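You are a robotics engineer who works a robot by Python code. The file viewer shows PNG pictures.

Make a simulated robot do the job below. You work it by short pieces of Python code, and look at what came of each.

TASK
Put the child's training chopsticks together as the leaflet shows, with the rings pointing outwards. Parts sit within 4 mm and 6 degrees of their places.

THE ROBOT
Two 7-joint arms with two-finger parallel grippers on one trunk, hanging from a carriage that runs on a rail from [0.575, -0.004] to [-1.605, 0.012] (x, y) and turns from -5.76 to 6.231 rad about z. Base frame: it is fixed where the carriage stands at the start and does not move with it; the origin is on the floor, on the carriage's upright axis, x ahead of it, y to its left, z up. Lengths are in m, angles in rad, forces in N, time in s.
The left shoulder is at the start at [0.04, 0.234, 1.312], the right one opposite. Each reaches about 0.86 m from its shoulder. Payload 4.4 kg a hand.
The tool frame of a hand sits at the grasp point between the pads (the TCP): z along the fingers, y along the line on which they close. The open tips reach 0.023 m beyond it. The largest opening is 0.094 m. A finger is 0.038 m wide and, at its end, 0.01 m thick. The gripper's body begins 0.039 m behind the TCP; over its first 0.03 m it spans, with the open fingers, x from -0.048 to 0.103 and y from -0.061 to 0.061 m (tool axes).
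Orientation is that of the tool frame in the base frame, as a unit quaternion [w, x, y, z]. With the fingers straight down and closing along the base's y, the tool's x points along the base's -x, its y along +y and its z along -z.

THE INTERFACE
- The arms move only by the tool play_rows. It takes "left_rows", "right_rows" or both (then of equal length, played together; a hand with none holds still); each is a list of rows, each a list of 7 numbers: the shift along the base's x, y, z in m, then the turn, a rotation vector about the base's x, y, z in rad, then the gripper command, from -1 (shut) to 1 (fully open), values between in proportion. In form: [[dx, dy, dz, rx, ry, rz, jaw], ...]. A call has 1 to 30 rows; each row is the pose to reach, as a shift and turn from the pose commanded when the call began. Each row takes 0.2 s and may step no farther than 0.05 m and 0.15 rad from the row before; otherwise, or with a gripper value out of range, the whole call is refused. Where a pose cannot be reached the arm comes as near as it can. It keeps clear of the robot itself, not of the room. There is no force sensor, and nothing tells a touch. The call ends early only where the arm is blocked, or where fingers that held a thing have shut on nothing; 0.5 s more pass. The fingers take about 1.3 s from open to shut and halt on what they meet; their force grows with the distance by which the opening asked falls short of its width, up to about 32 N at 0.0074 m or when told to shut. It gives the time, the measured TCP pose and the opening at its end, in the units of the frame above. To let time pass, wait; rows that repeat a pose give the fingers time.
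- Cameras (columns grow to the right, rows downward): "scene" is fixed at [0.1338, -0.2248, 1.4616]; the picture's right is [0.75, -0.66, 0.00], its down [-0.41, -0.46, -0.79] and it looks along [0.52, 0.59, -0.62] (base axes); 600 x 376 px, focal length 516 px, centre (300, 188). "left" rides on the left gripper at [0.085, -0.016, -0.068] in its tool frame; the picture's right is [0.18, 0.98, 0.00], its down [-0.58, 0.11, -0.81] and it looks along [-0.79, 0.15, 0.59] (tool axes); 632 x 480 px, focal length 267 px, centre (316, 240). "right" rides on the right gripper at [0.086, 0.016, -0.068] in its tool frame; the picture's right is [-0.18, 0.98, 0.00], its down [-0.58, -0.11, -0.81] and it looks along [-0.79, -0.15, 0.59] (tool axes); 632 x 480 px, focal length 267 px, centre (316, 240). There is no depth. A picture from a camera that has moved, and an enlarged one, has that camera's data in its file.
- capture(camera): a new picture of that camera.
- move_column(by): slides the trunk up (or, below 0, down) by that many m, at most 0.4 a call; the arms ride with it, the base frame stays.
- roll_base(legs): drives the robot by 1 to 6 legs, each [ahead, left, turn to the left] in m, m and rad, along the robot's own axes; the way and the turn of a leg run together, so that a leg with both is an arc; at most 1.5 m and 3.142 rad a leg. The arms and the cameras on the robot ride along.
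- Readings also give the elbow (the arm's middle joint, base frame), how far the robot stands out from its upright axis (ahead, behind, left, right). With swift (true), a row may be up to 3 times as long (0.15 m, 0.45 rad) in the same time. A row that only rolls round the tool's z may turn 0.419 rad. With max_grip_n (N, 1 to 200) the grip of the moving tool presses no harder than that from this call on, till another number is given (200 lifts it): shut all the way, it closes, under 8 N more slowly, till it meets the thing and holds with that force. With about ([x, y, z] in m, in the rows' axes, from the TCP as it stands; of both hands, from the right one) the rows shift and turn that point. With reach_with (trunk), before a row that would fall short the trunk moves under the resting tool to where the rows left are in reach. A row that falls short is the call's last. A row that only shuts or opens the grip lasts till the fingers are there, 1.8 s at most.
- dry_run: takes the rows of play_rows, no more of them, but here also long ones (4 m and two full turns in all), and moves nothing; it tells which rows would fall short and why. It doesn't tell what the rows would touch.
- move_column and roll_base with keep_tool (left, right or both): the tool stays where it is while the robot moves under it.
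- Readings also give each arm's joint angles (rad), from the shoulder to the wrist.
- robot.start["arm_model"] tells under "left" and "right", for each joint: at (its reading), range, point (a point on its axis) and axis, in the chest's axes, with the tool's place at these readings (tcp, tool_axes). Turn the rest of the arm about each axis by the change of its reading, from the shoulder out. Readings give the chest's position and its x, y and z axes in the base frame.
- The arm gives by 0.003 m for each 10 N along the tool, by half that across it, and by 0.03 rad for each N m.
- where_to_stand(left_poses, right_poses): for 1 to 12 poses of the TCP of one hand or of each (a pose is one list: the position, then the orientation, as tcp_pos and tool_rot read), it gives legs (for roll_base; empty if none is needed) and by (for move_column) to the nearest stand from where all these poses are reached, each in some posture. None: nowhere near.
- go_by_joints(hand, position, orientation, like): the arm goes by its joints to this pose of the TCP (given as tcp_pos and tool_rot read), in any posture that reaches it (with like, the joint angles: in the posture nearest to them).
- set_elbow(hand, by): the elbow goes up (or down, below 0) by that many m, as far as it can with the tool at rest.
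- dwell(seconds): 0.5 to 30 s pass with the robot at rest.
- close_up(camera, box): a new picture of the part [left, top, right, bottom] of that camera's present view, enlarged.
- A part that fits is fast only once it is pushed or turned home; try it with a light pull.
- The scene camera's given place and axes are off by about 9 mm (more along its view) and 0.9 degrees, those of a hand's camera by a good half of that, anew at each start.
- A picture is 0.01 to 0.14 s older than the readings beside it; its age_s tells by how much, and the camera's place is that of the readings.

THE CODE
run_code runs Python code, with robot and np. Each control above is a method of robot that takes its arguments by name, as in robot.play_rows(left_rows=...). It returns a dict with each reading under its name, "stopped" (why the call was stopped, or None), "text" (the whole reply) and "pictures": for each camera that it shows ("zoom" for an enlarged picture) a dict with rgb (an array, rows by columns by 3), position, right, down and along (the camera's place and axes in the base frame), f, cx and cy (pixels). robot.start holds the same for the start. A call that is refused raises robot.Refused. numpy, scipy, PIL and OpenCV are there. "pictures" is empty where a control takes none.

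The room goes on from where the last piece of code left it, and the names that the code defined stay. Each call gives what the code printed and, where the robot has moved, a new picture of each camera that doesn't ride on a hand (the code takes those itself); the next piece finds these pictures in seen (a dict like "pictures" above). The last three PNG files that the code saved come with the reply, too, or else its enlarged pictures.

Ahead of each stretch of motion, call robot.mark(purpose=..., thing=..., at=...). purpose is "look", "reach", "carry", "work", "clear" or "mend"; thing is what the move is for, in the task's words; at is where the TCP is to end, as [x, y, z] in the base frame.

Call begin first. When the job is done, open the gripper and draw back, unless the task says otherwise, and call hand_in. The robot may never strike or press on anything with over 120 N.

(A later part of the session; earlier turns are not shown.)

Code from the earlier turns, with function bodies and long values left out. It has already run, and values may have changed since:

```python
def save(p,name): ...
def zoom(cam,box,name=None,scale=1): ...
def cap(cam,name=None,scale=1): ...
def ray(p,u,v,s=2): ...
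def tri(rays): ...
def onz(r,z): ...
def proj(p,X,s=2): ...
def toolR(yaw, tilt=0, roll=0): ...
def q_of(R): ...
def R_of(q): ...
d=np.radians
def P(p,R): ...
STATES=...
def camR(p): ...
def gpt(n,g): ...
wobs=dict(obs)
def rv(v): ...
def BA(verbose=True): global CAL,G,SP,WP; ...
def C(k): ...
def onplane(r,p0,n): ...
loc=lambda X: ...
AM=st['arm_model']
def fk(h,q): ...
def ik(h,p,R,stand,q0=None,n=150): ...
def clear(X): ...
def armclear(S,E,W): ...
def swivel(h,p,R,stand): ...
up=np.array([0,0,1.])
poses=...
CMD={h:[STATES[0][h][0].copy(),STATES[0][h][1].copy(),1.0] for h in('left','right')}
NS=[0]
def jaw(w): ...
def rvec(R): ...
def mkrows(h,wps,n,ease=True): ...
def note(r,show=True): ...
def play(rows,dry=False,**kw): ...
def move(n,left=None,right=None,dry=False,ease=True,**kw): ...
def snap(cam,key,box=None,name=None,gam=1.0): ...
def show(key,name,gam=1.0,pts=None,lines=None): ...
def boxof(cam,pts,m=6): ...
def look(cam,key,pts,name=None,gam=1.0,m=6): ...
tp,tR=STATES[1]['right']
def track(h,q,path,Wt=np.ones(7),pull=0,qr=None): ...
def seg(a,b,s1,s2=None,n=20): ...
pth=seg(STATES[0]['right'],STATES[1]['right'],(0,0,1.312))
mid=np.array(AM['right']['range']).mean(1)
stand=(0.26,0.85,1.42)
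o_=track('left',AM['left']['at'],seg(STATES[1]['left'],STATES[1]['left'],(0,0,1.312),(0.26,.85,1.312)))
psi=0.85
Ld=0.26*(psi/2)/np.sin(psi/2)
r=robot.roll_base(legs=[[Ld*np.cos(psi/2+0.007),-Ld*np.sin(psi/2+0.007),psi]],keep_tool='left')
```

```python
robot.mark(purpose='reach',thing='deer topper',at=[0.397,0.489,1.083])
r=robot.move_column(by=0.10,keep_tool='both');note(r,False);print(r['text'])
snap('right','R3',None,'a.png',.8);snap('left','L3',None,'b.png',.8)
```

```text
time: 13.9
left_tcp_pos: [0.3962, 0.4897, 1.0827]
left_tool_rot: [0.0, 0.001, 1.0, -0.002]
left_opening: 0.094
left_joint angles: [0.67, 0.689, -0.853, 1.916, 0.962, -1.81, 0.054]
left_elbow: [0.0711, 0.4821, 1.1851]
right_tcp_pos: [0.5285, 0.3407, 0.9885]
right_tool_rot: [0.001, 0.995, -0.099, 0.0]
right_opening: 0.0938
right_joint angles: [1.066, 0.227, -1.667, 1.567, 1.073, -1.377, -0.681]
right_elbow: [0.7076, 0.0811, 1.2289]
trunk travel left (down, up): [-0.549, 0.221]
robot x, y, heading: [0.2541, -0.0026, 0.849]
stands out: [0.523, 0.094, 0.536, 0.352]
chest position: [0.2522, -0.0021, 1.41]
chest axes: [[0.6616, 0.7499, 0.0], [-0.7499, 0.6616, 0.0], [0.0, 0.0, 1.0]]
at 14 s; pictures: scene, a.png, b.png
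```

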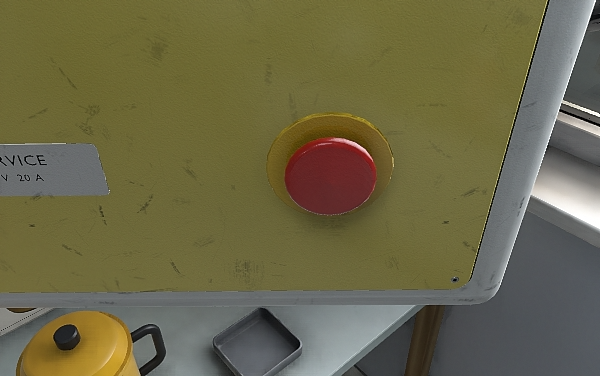

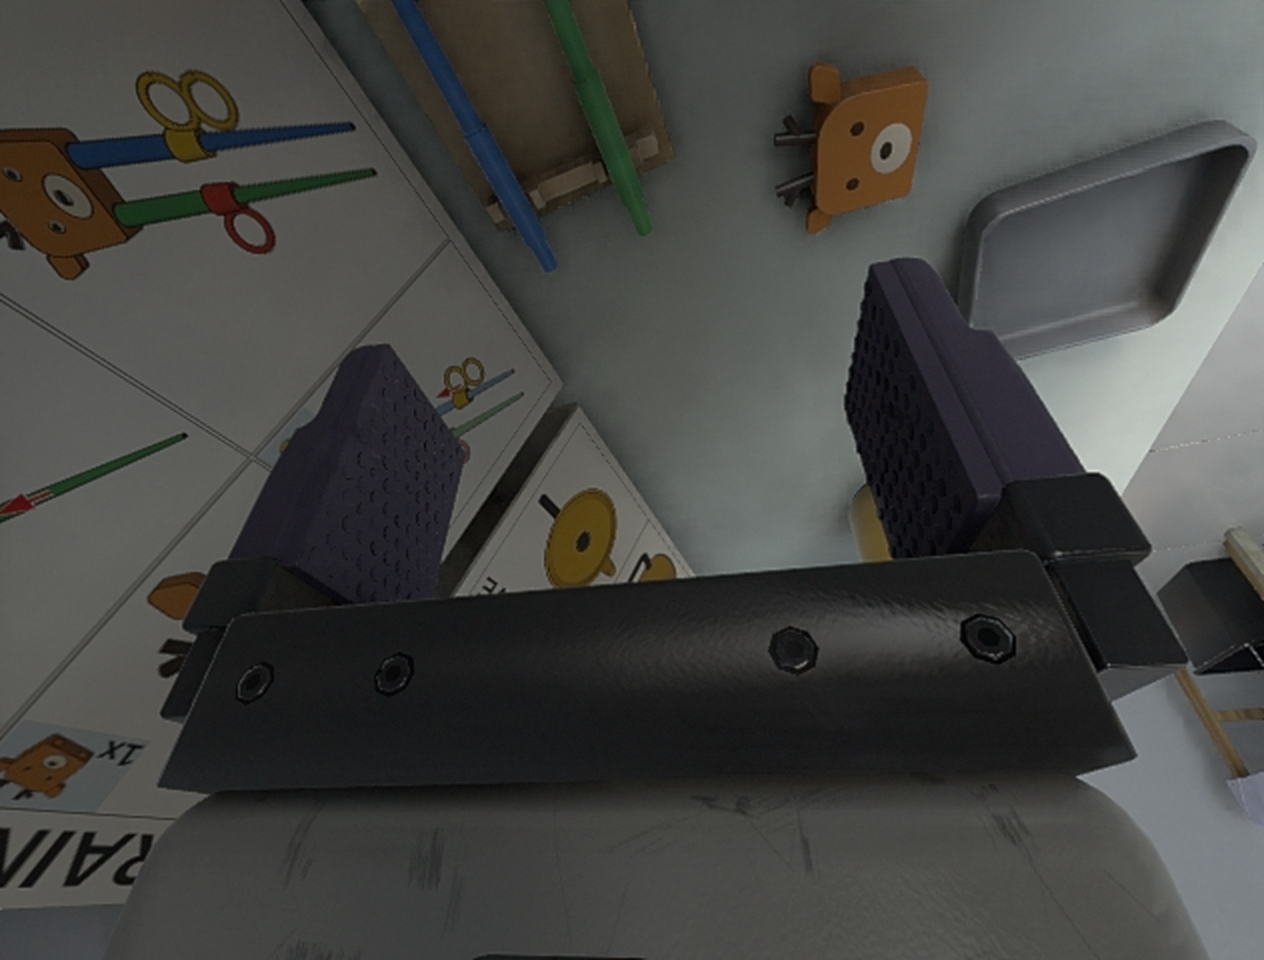

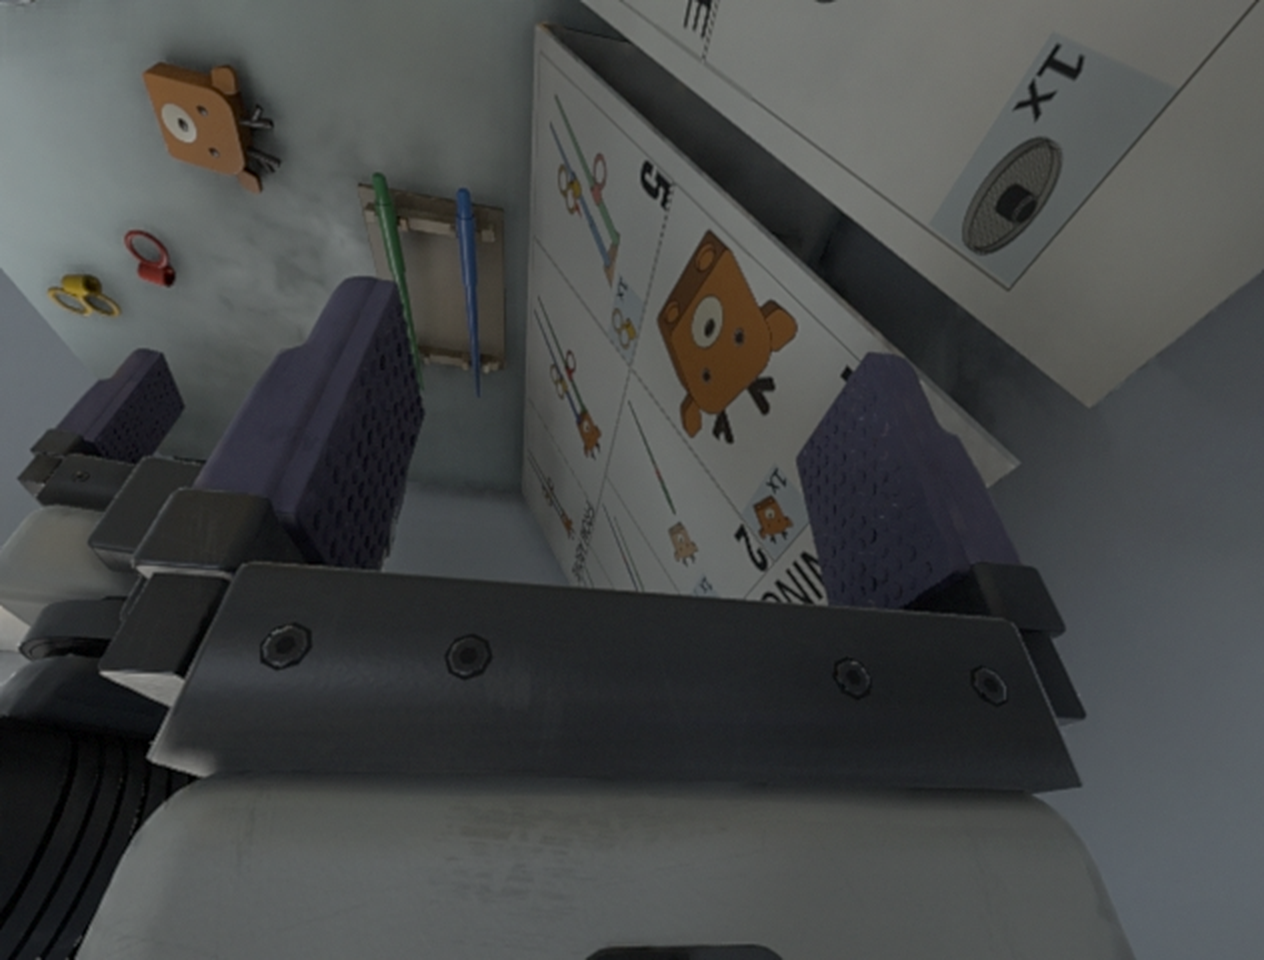

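```python
look('right','R3st',[WP['gpeg'],WP['bpeg'],WP['gstep'],WP['bstep']],'a.png',.7)
look('right','R3deer',[WP['cornL'],WP['cornR'],WP['eyeL']+[-.02,.02,0],WP['eyeR']+[.02,.02,0]],'b.png',.8)
```

```text
at 14 s; pictures: a.png, b.png
```

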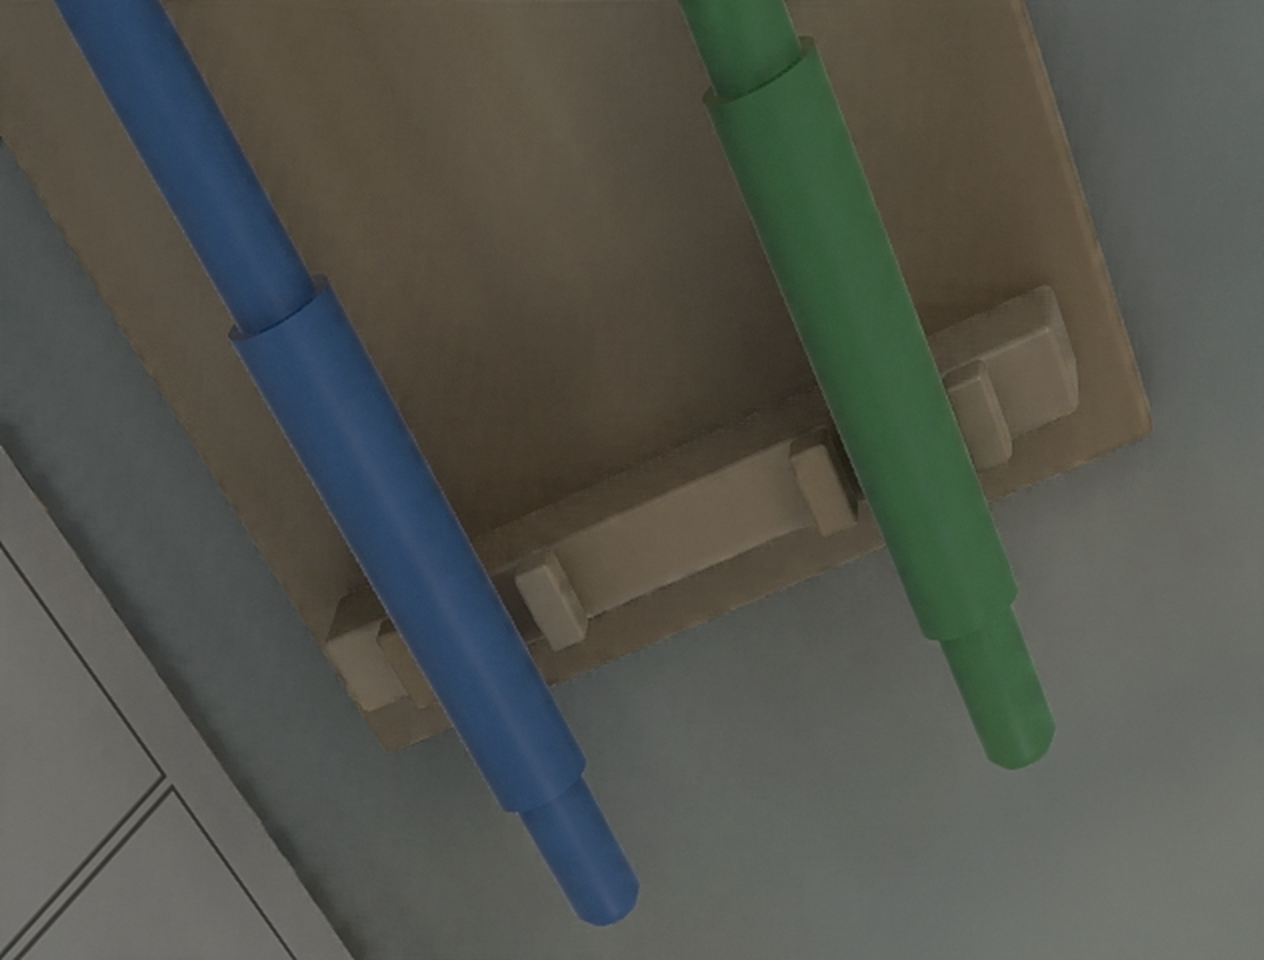

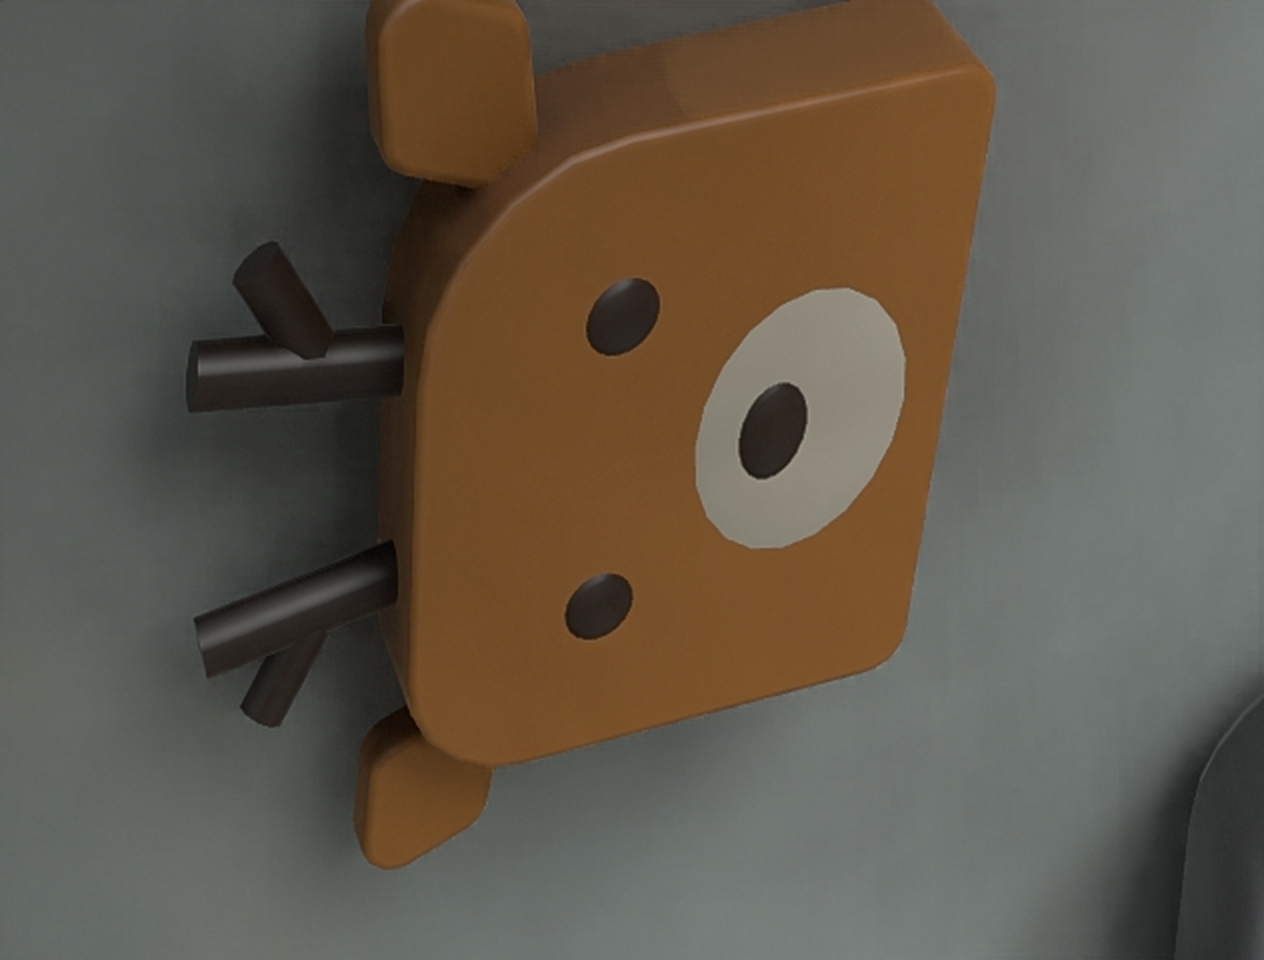

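```python
def add(key,dct):
    for n,(u,v) in dct.items():
        if n in WP: print(n,'pred err',np.round(proj(C(key),WP[n])-[u,v],1),end='; ')
        wobs.setdefault(n,[]).append((key,u,v))
    print()
add('R3deer',{'eyeR':(623,316),'eyeL':(599,606),'nose':(773,431),'muz':(800,421)})
add('R3st',{'gstep':(758,71),'bstep':(277,308),'gsh':(970,611),'bsh':(544,786),'board2':(1144,433)})
add('R3',{'leafBL':(564,384)})
BA()
print({k:(np.round((SP[k][0]-STATES[k[0]][k[1]][0])*1000,1),np.round(rvec(SP[k][1]@STATES[k[0]][k[1]][1].T)*1000,1)) for k in SP if k[0]in(1,3) and k[1]=='right'})
print('bar',onz(ray(C('R3st'),1048,326),.8145),onz(ray(C('R3st'),1072,410),.8145))
print('dia',np.linalg.norm(onz(ray(C('R3st'),704,100),.8195)-onz(ray(C('R3st'),813,40),.8195)))
for h in CMD: CMD[h][0]=STATES[3][h][0].copy();CMD[h][1]=STATES[3][h][1].copy()
```

```text
eyeR pred err [-18.   -8.6]; eyeL pred err [-15.9  -8.8]; nose pred err [-16.1 -10.6]; muz pred err [-16.9  -8.6]; 
gstep pred err [-21.6 -19.1]; bstep pred err [-23.2 -14.6]; gsh pred err [-15.7 -11.2]; bsh pred err [-15.5  -7. ]; board2 pred err [-10.6 -14.7]; 
leafBL pred err [-3.  -0.5]; 
cost 65.17491539585512 119
[[-0.0044 -0.0003 -0.0047  0.006  -0.0076  0.0057]
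 [-0.0002  0.0015  0.0014 -0.0038 -0.0105  0.0033]
 [-0.0043  0.0001  0.0019 -0.0062 -0.0052  0.0036]]
[[0.0013 0.0009 0.001  0.0013 0.0013 0.0009]
 [0.0004 0.0001 0.0005 0.0016 0.0013 0.0008]
 [0.0004 0.0001 0.0005 0.0013 0.0012 0.0008]]
[ 0.0267  0.0217  0.0396 -0.0486  0.0185  0.0481  0.023  -0.0292  0.0259  0.0472 -0.059   0.0192  0.0597 -0.0499]
[('Lf1', 'padB-', [1.1, -5.5]), ('Lf2', 'padB+', [-3.5, -2.4]), ('Rf1', 'padB-', [-1.3, 6.9]), ('Rf2', 'padB+', [3.7, 1.7]), ('SgR', 'tipF+', [-4.5, 3.3]), ('deer', 'holeR', [-0.1, 4.1]), ('R1deer', 'holeR', [-2.8, 3.1])]
eyeL [0.4661 0.2635 0.8167] [0.0003 0.0003 0.0007]
eyeR [0.4879 0.2603 0.8166] [0.0003 0.0003 0.0007]
nose [0.4753 0.25   0.8173] [0.0003 0.0003 0.0007]
muz [0.475  0.2479 0.8169] [0.0003 0.0003 0.0007]
cornL [0.4531 0.2409 0.8168] [0.0003 0.0004 0.0007]
cornR [0.4943 0.2351 0.817 ] [0.0003 0.0004 0.0007]
gpeg [0.4823 0.3525 0.821 ] [0.0004 0.0004 0.0008]
bpeg [0.4827 0.401  0.8212] [0.0004 0.0005 0.0008]
gsh [0.498  0.3526 0.8209] [0.0004 0.0004 0.0008]
bsh [0.4982 0.4011 0.8209] [0.0004 0.0004 0.0008]
gstep [0.5459 0.3522 0.8202] [0.0004 0.0004 0.0008]
bstep [0.5464 0.4003 0.8201] [0.0004 0.0004 0.0008]
btip [0.6623 0.3992 0.8171] [0.0008 0.0006 0.001 ]
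gtip [0.6629 0.3528 0.8162] [0.0018 0.0023 0.0026]
redring [0.5699 0.1785 0.8043] [0.0004 0.0004 0.0008]
yring1 [0.624  0.1193 0.8049] [0.0007 0.0006 0.0011]
yring2 [0.6268 0.0974 0.8042] [0.0007 0.0006 0.0011]
rsmall [0.5858 0.1695 0.8072] [0.0005 0.0006 0.0009]
ysmall [0.6073 0.1105 0.8077] [0.0006 0.0006 0.001 ]
board [0.6419 0.335  0.8001] [0.0017 0.0022 0.0028]
board2 [0.5002 0.3326 0.8049] [0.0004 0.0004 0.0008]
leafBL [0.4004 0.4405 0.8058] [0.0005 0.0009 0.001 ]
tablecorner [0.8282 0.0604 0.7987] [0.0016 0.0009 0.0016]
leafBR [0.8215 0.4382 0.8051] [0.0014 0.0011 0.0015]
holeL [0.4606 0.2389 0.8096] [0.0004 0.0006 0.0009]
holeR [0.4862 0.2363 0.8087] [0.0004 0.0006 0.0009]
{(1, 'right'): (array([0.3, 0.3, 0.7]), array([ 1.5, -0.1, -2.6])), (3, 'right'): (array([0.3, 0.5, 0.1]), array([ 0.3, -0.3, -0.5]))}
bar [0.5164 0.3372 0.8145] [0.5088 0.3376 0.8145]
dia 0.010366677894933838
at 14 s; pictures: none, as the robot has not moved
```

```python
ga=WP['gtip']-WP['gpeg'];ga=np.array([1,-0.007,-0.021]);ga/=np.linalg.norm(ga)
Rg=toolR(np.arctan2(ga[1],ga[0]),d(-14))
pg=WP['gsh']+0.042*ga-0.015*Rg[:,2];print(pg)
w=[(pg-0.02*Rg[:,2],Rg,jaw(0.03))]
r=move(9,right=[(pg,Rg,None)],dry=True)
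robot.mark(purpose='reach',thing='green chopstick',at=pg.tolist())
r=move(9,right=w)
snap('right','R4',None,'a.png',.7)
look('right','R4st',[WP['gpeg'],WP['bpeg'],WP['gstep'],WP['bstep']],'b.png',.7,m=20)
```

```text
[0.5436 0.3523 0.8346]
dry: every row is in reach
state 4 t 16.2 stopped None chest [0.2523, -0.0021, 1.41]
  left [0.3965 0.4903 1.0832] err mm [0.3 0.6 0.5] mrad [-0.  0.  2.] open 0.094 elbow [0.0711, 0.4821, 1.1851] q [0.672, 0.689, -0.852, 1.918, 0.962, -1.812, 0.056]
  right [0.5491 0.3539 0.8528] err mm [ 0.7  1.7 -1.2] mrad [ 2.5  4.4 -5.4] open 0.0297 elbow [0.6608, 0.0735, 1.1647] q [0.864, 0.136, -1.614, 1.042, 1.26, -1.056, -1.351]
at 16 s; pictures: scene, a.png, b.png
```

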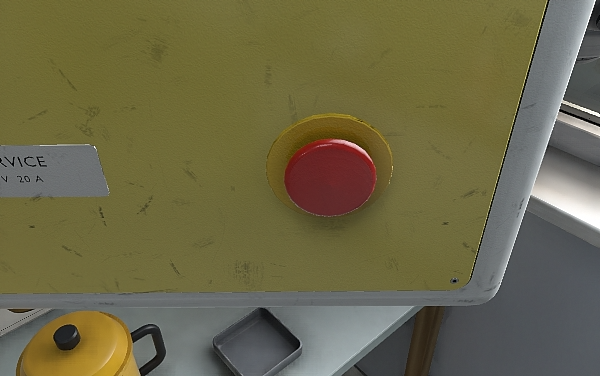

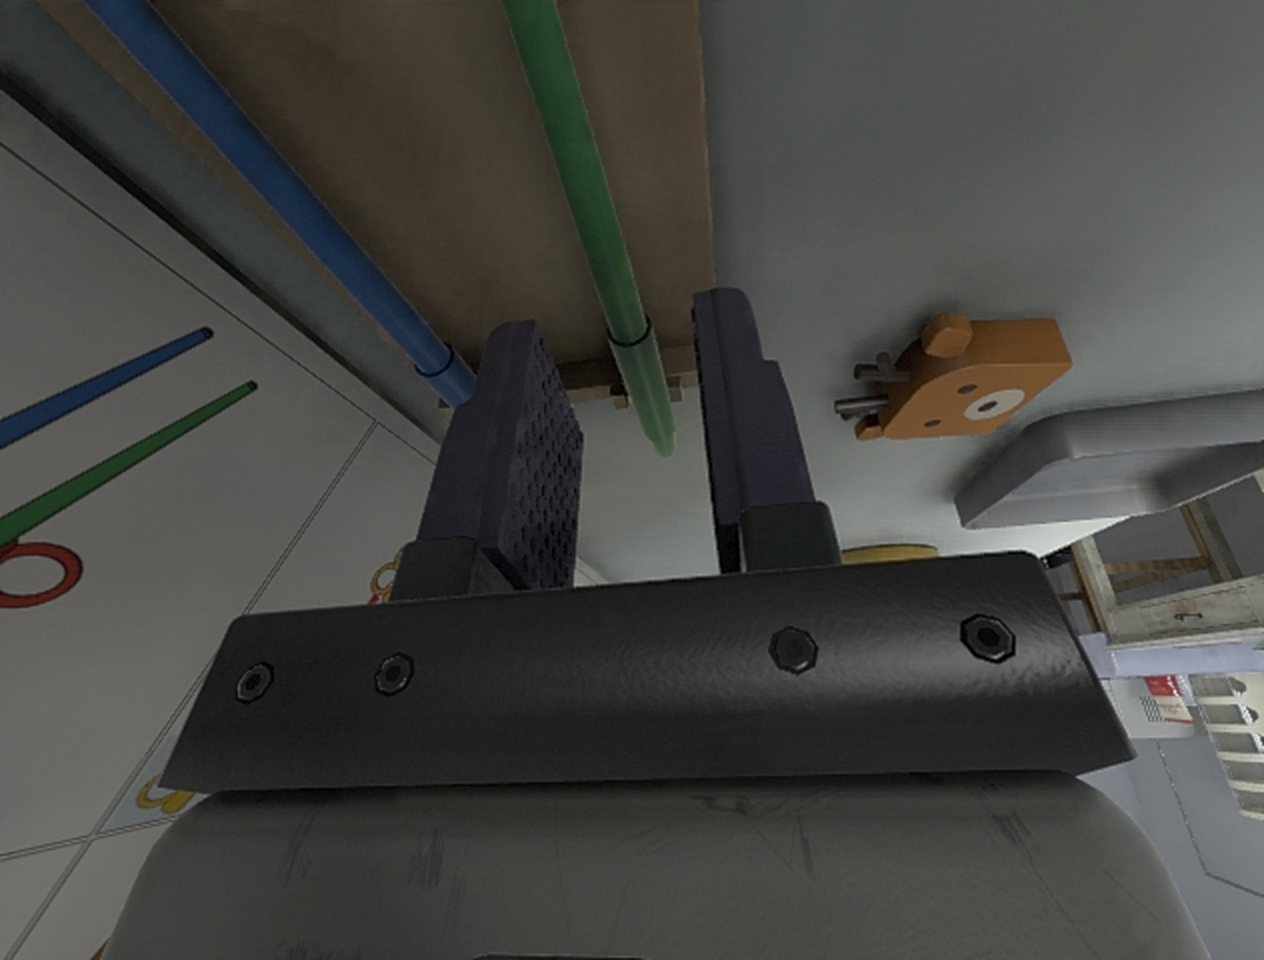

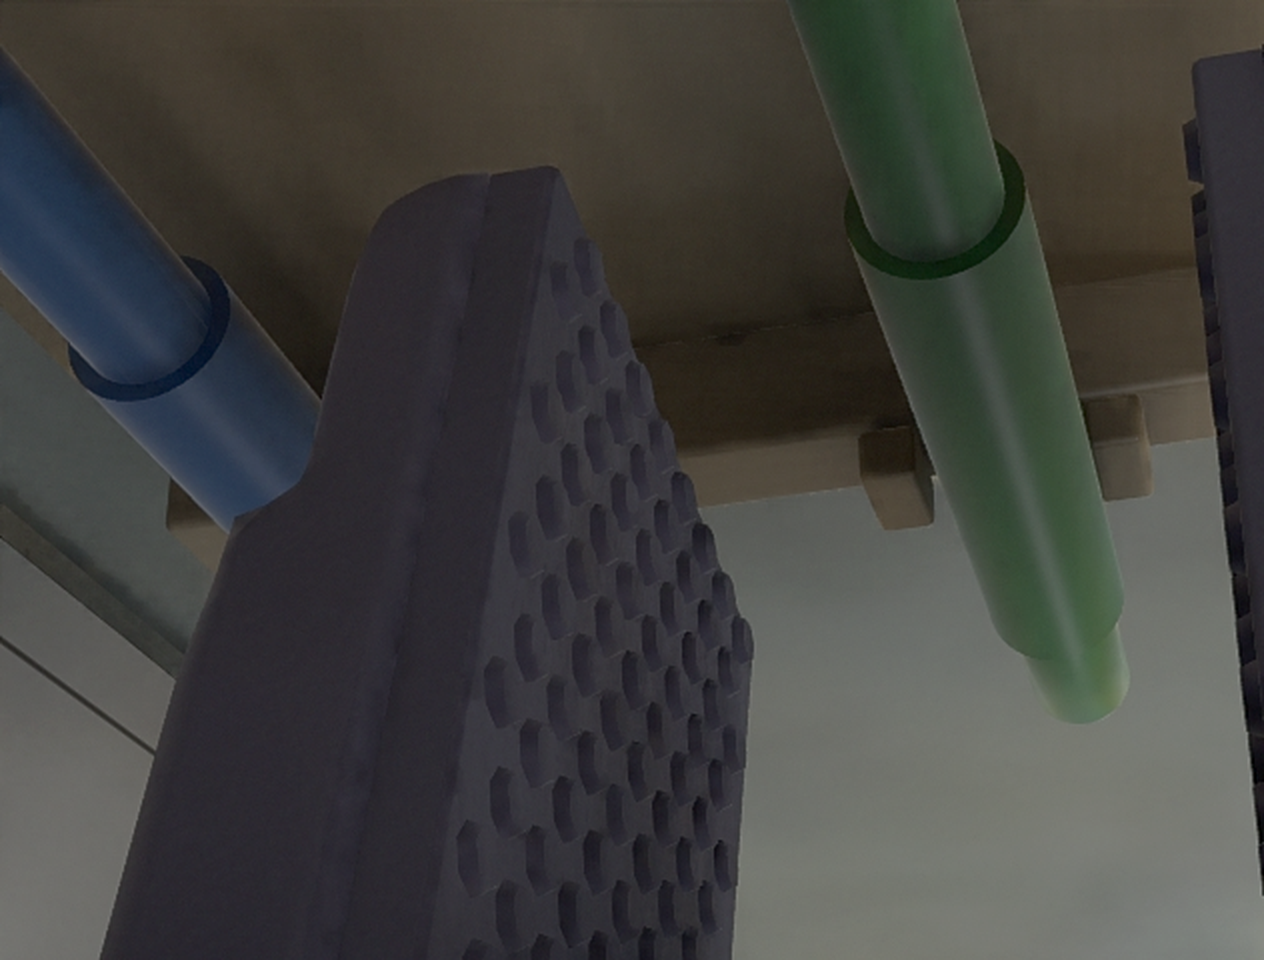

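```python
add('R4st',{'gstep':(935,203),'bstep':(149,327),'gsh':(1058,610)})
add('R4',{'eyeR':(966.5,389),'eyeL':(932.5,423),'nose':(988,406)})
BA(False)
def pose(h,s=None):
    s=NS[0] if s is None else s
    return SP.get((s,h),STATES[s][h])
def intool(h,X,s=None):
    p,R=pose(h,s);return (np.array(X)-p)@R
for n in('gpeg','gsh','gstep'): print(n,WP[n],intool('right',WP[n]))
print(pose('right')[0]-STATES[4]['right'][0])
e=onz(ray(C('R4'),529,0),0.8187);print(e,intool('right',e))
```

```text
gstep pred err [20.9  3.8]; bstep pred err [14.6  3.4]; gsh pred err [14.8 -8.5]; 
eyeR pred err [ 5.5 -0. ]; eyeL pred err [4.4 0.6]; nose pred err [4.4 0.7]; 
gpeg [0.4822 0.3529 0.8208] [-0.057   0.0013  0.0475]
gsh [0.4979 0.353  0.8213] [-0.0419  0.0009  0.0432]
gstep [0.5459 0.3527 0.8197] [0.0049 0.0006 0.0329]
[ 0.0001 -0.0007  0.    ]
[0.6086 0.3521 0.8187] [0.066  0.0005 0.0185]
at 16 s; pictures: none, as the robot has not moved
```

```python
def tgt(h,p,R,j=None):
    # command that brings the actual tool to (p,R), given the present offset
    a,B=pose(h);return (np.array(p)+CMD[h][0]-a,CMD[h][1]@B.T@R,j)
pg=WP['gstep']-0.006*ga-0.015*Rg[:,2]
t=tgt('right',pg,Rg,jaw(0.024))
rows=mkrows('right',[t],4);rows=np.vstack([rows,rows[-1],np.r_[rows[-1][:6],-1]])
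robot.mark(purpose='reach',thing='green chopstick',at=pg.tolist())
r=play({'right':rows})
snap('right','R5',None,'a.png',.7)
look('left','L5st',[WP['gpeg'],WP['bpeg'],WP['gstep'],WP['bstep']],'b.png',.7,m=20)
```

```text
state 5 t 18.2 stopped None chest [0.2536, -0.0024, 1.4114]
  left [0.3964 0.4903 1.0833] err mm [0.2 0.6 0.6] mrad [-0.  0.  2.] open 0.094 elbow [0.0756, 0.4824, 1.1853] q [0.67, 0.689, -0.853, 1.916, 0.96, -1.808, 0.054]
  right [0.5446 0.3521 0.837 ] err mm [1.8 0.4 1.4] mrad [-0.3  2.3 -3.8] open 0.0091 elbow [0.6465, 0.0813, 1.1622] q [0.85, 0.098, -1.642, 0.967, 1.276, -1.023, -1.382]
at 18 s; pictures: scene, a.png, b.png
```

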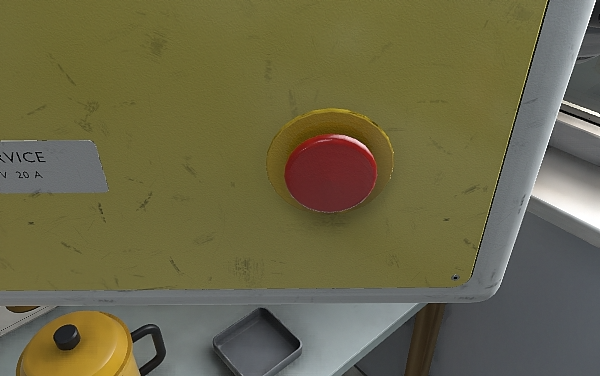

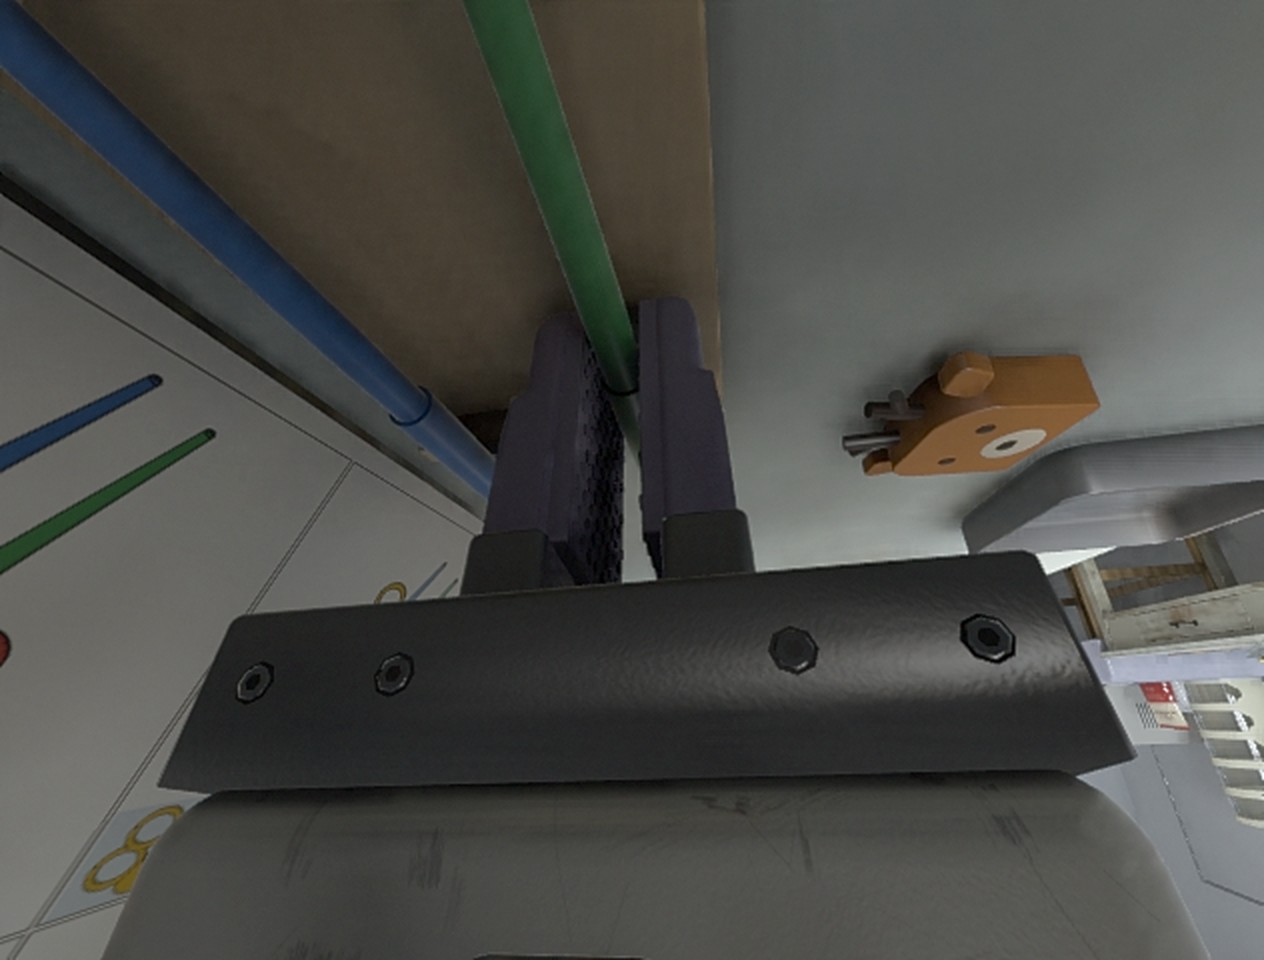

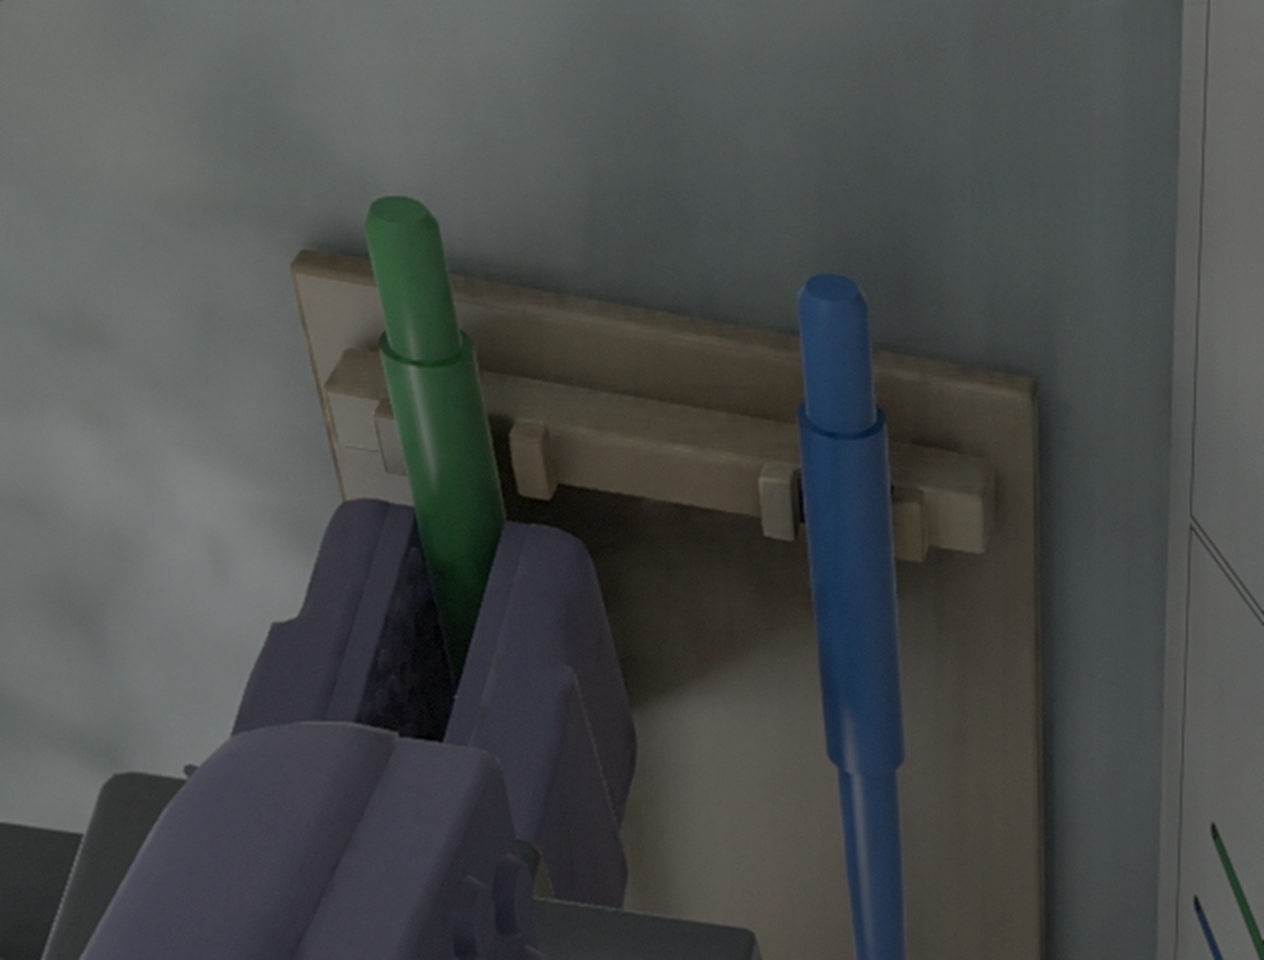

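```python
look('right','R5st',[WP['gstep']]);add('L5st',{'bpeg':(831,288),'bsh':(842,419),'bstep':(865,758),'board2':(292,268)})
add('R5',{'eyeR':(985.5,429),'eyeL':(947,461),'nose':(1008,445),'bstep':(410,406)})
BA(False)
ex=WP['eyeR']-WP['eyeL']+WP['cornR']-WP['cornL'];ex[2]=0;ex/=np.linalg.norm(ex);es=np.array([ex[1],-ex[0],0]);yd=np.arctan2(es[1],es[0])
zt=WP['muz'][2]-0.0001
f1=onz(ray(C('deer'),620,548),zt);f2=onz(ray(C('deer'),900,408),zt)
o=WP['muz'].copy();o+=es*(((f1+f2)/2-o)@es);o[2]=0
print(np.degrees(yd),o,zt,'ear front',loc(onz(ray(C('R3deer'),537,130),.812)),loc(onz(ray(C('R3deer'),525,20),.812)),'front edge',loc(onz(ray(C('R3deer'),948,380),zt)))
print('stick in tool',intool('right',WP['gstep']),intool('right',onplane(ray(C('L5st'),399,210),*(lambda p,R:(p,R[:,1]))(*pose('right')))),intool('right',WP['gpeg']))
Rd=toolR(yd+np.pi,d(-27));pd_=o-0.0155*es+up*(zt+0.0148)
H=np.array([0.39,0.25,0.87]);ya=d(-60);sv=np.array([np.cos(ya),np.sin(ya),0]);lv=np.array([-sv[1],sv[0],0])
Ri=toolR(ya,d(-13));pw=H-0.0128*lv+0.16*sv+0.016*up
p0=CMD['right'][0]
wr=[(p0+[0.002,-0.002,0.035],None,None),(np.array([0.53,0.23,0.90]),toolR(d(-30),d(-13)),None),(pw,Ri,None)]
wl=[(np.array([0.44,0.39,1.0]),toolR(d(125),d(-14)),None),(pd_-0.035*Rd[:,2],Rd,jaw(0.062))]
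rows={'right':mkrows('right',wr,20),'left':mkrows('left',wl,20)}
rows['right']=np.vstack([mkrows('right',wr,17)]+[rows['right'][-1]]*3)
r=play(rows,dry=True)
if 'every row' in r['text']:
    robot.mark(purpose='reach',thing='deer topper',at=pd_.tolist())
    r=play(rows)
    snap('left','L6',None,'a.png',.8);snap('right','R6',None,'b.png',.8)
    look('left','L6deer',[WP['cornL'],WP['cornR'],WP['eyeL']+[-.02,.02,0],WP['eyeR']+[.02,.02,0]],'c.png',.8)
```

```text
bpeg pred err [ 2.4 -5.8]; bsh pred err [ 2.5 -8.9]; bstep pred err [ 1.6 -7.8]; board2 pred err [ 6. -6.]; 
eyeR pred err [-3.5  1.8]; eyeL pred err [-3.3  1.6]; nose pred err [-5.3  2.1]; bstep pred err [0.9 2.8]; 
-98.15966286767015 [0.4735 0.2375 0.    ] 0.8165202791679731 ear front [ 23.7 -30.8 812. ] [ 31.  -32.1 812. ] front edge [  0.3   0.1 816.5]
stick in tool [ 0.006  -0.0002  0.0165] [-0.0557 -0.      0.031 ] [-0.056   0.      0.0308]
dry: every row is in reach
state 6 t 22.7 stopped None chest [0.2535, -0.0023, 1.4115]
  left [0.4773 0.2673 0.8638] err mm [-0.7 -1.2  1.3] mrad [ 3.3 -0.3  2.7] open 0.062 elbow [0.1815, 0.3929, 1.109] q [0.578, 0.295, -1.306, 1.389, 1.134, -1.319, -1.602]
  right [0.4591 0.1058 0.8864] err mm [0.2 0.8 0.4] mrad [0.  2.1 2.1] open 0.0091 elbow [0.6911, -0.164, 1.1225] q [0.421, 0.644, -1.569, 2.047, 0.368, -1.197, 0.267]
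at 23 s; pictures: scene, a.png, b.png, c.png
```

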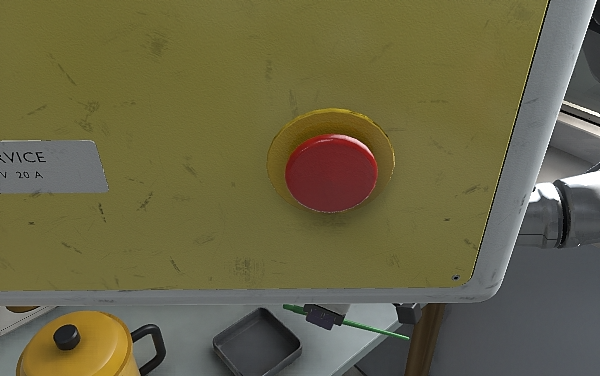

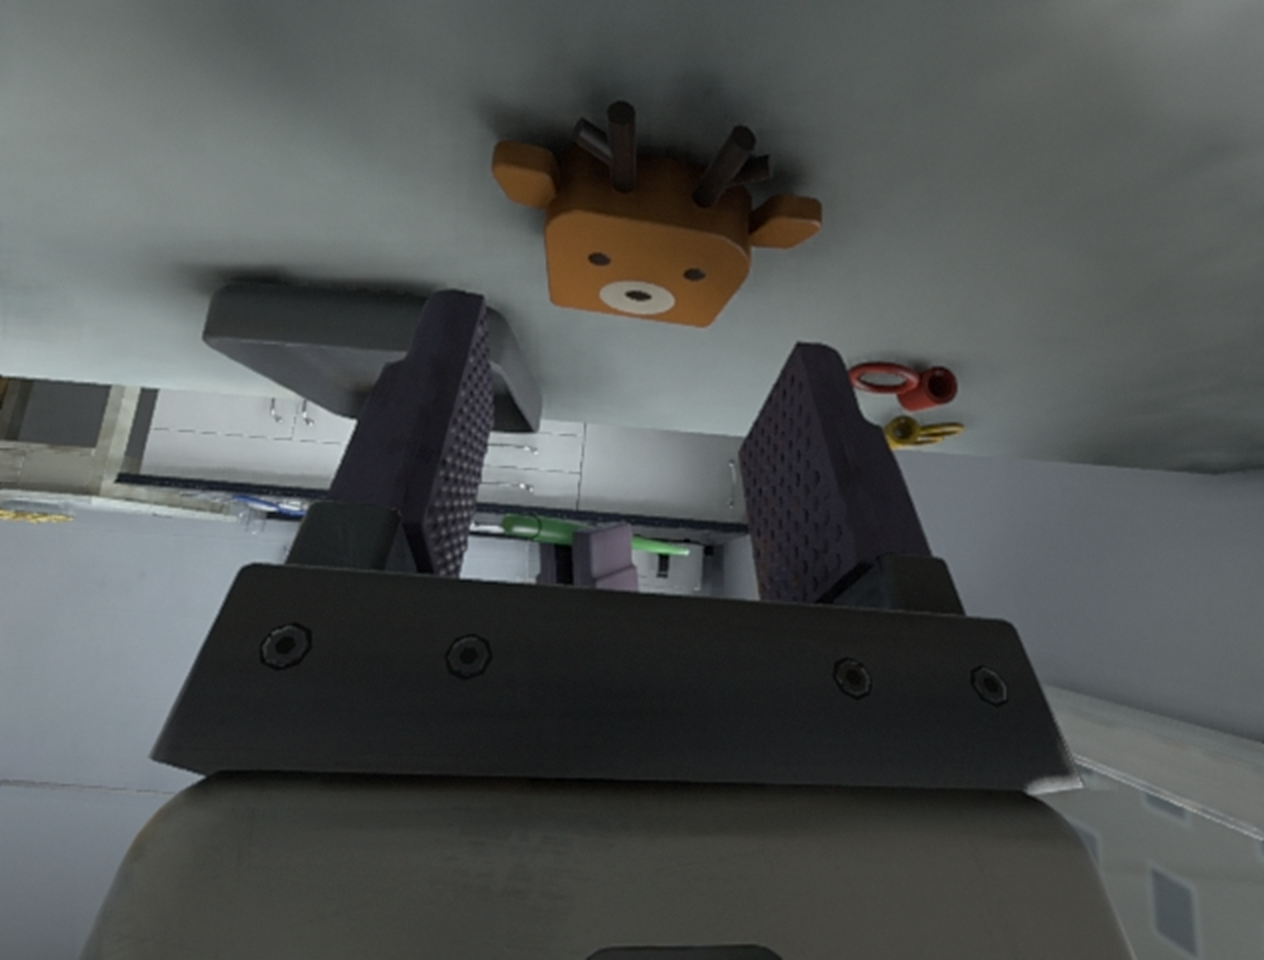

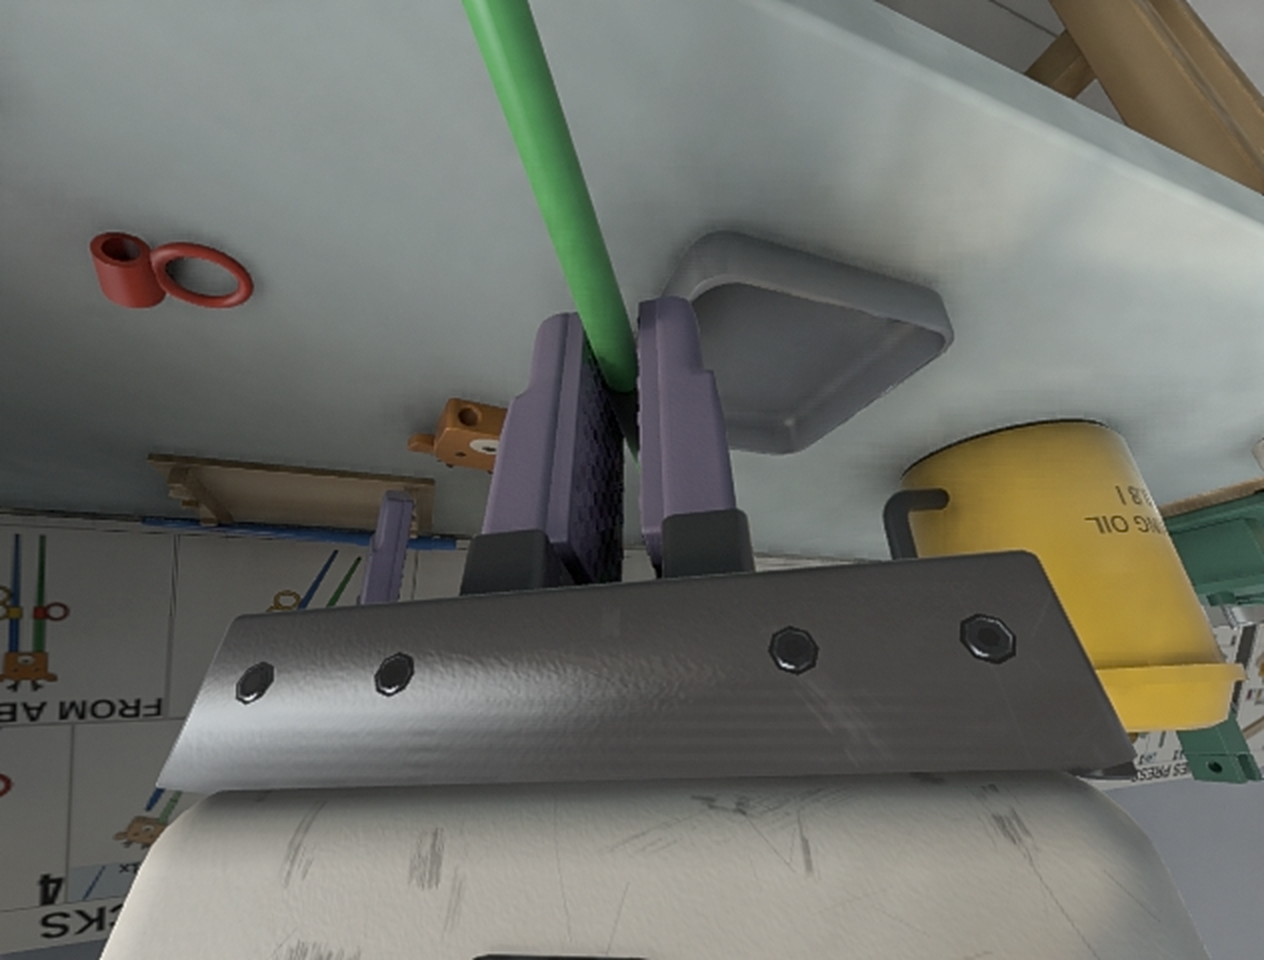

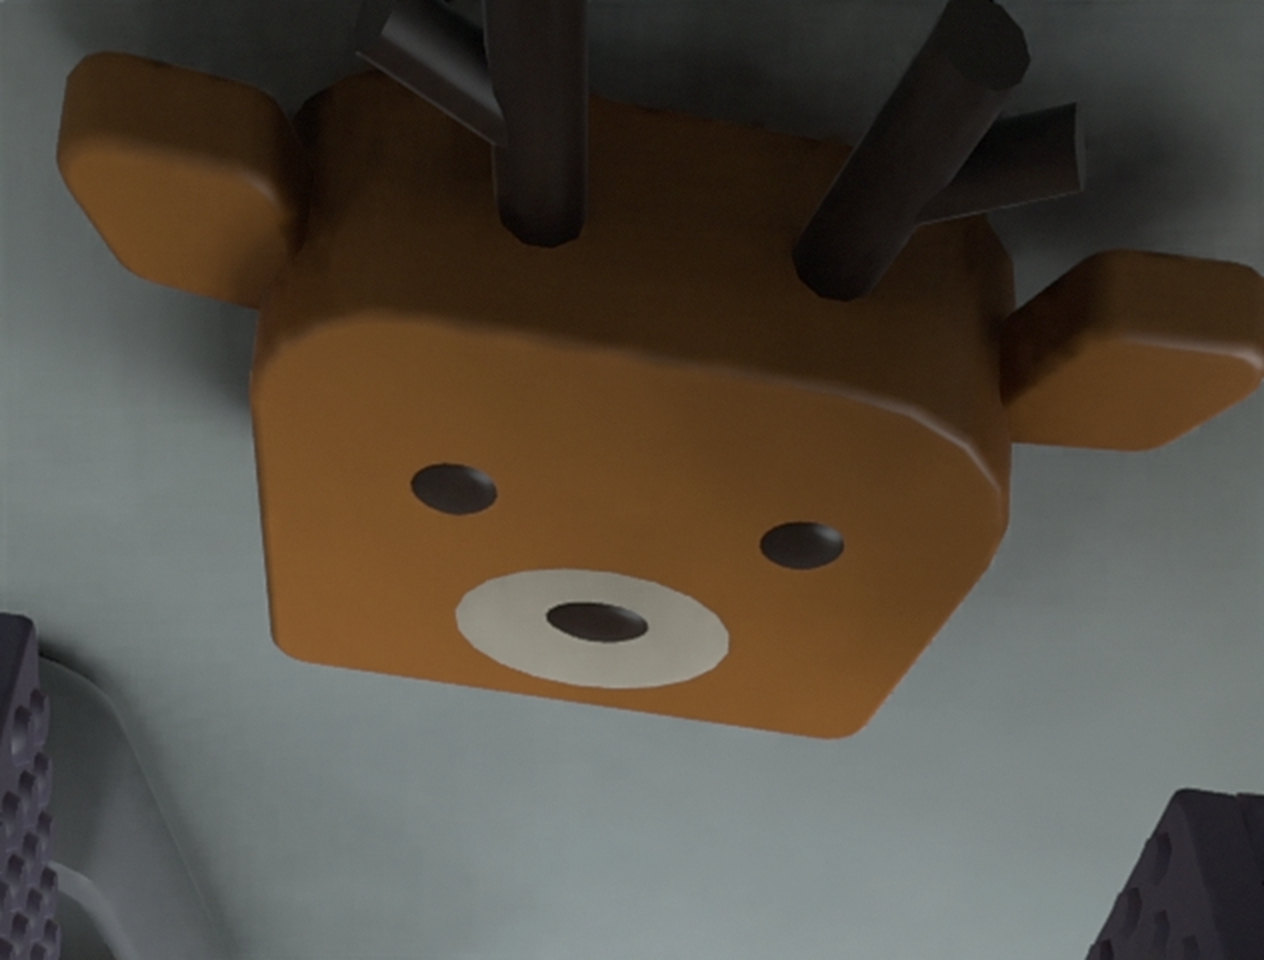

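```python
add('L6deer',{'eyeL':(454,489),'eyeR':(802,545),'nose':(597,622),'muz':(592,629)})
snap('left','L6st',[244,228,350,308],'a.png',.8)
snap('scene','S6st',[275,285,420,376],'b.png',.8)
snap('left','L6rings',[400,165,506,245],'c.png',.8)
```

```text
eyeL pred err [-3.2 -5.2]; eyeR pred err [-5.2 -4.7]; nose pred err [-4.  -4.5]; muz pred err [-4.1 -2.2];
at 23 s; pictures: a.png, b.png, c.png
```

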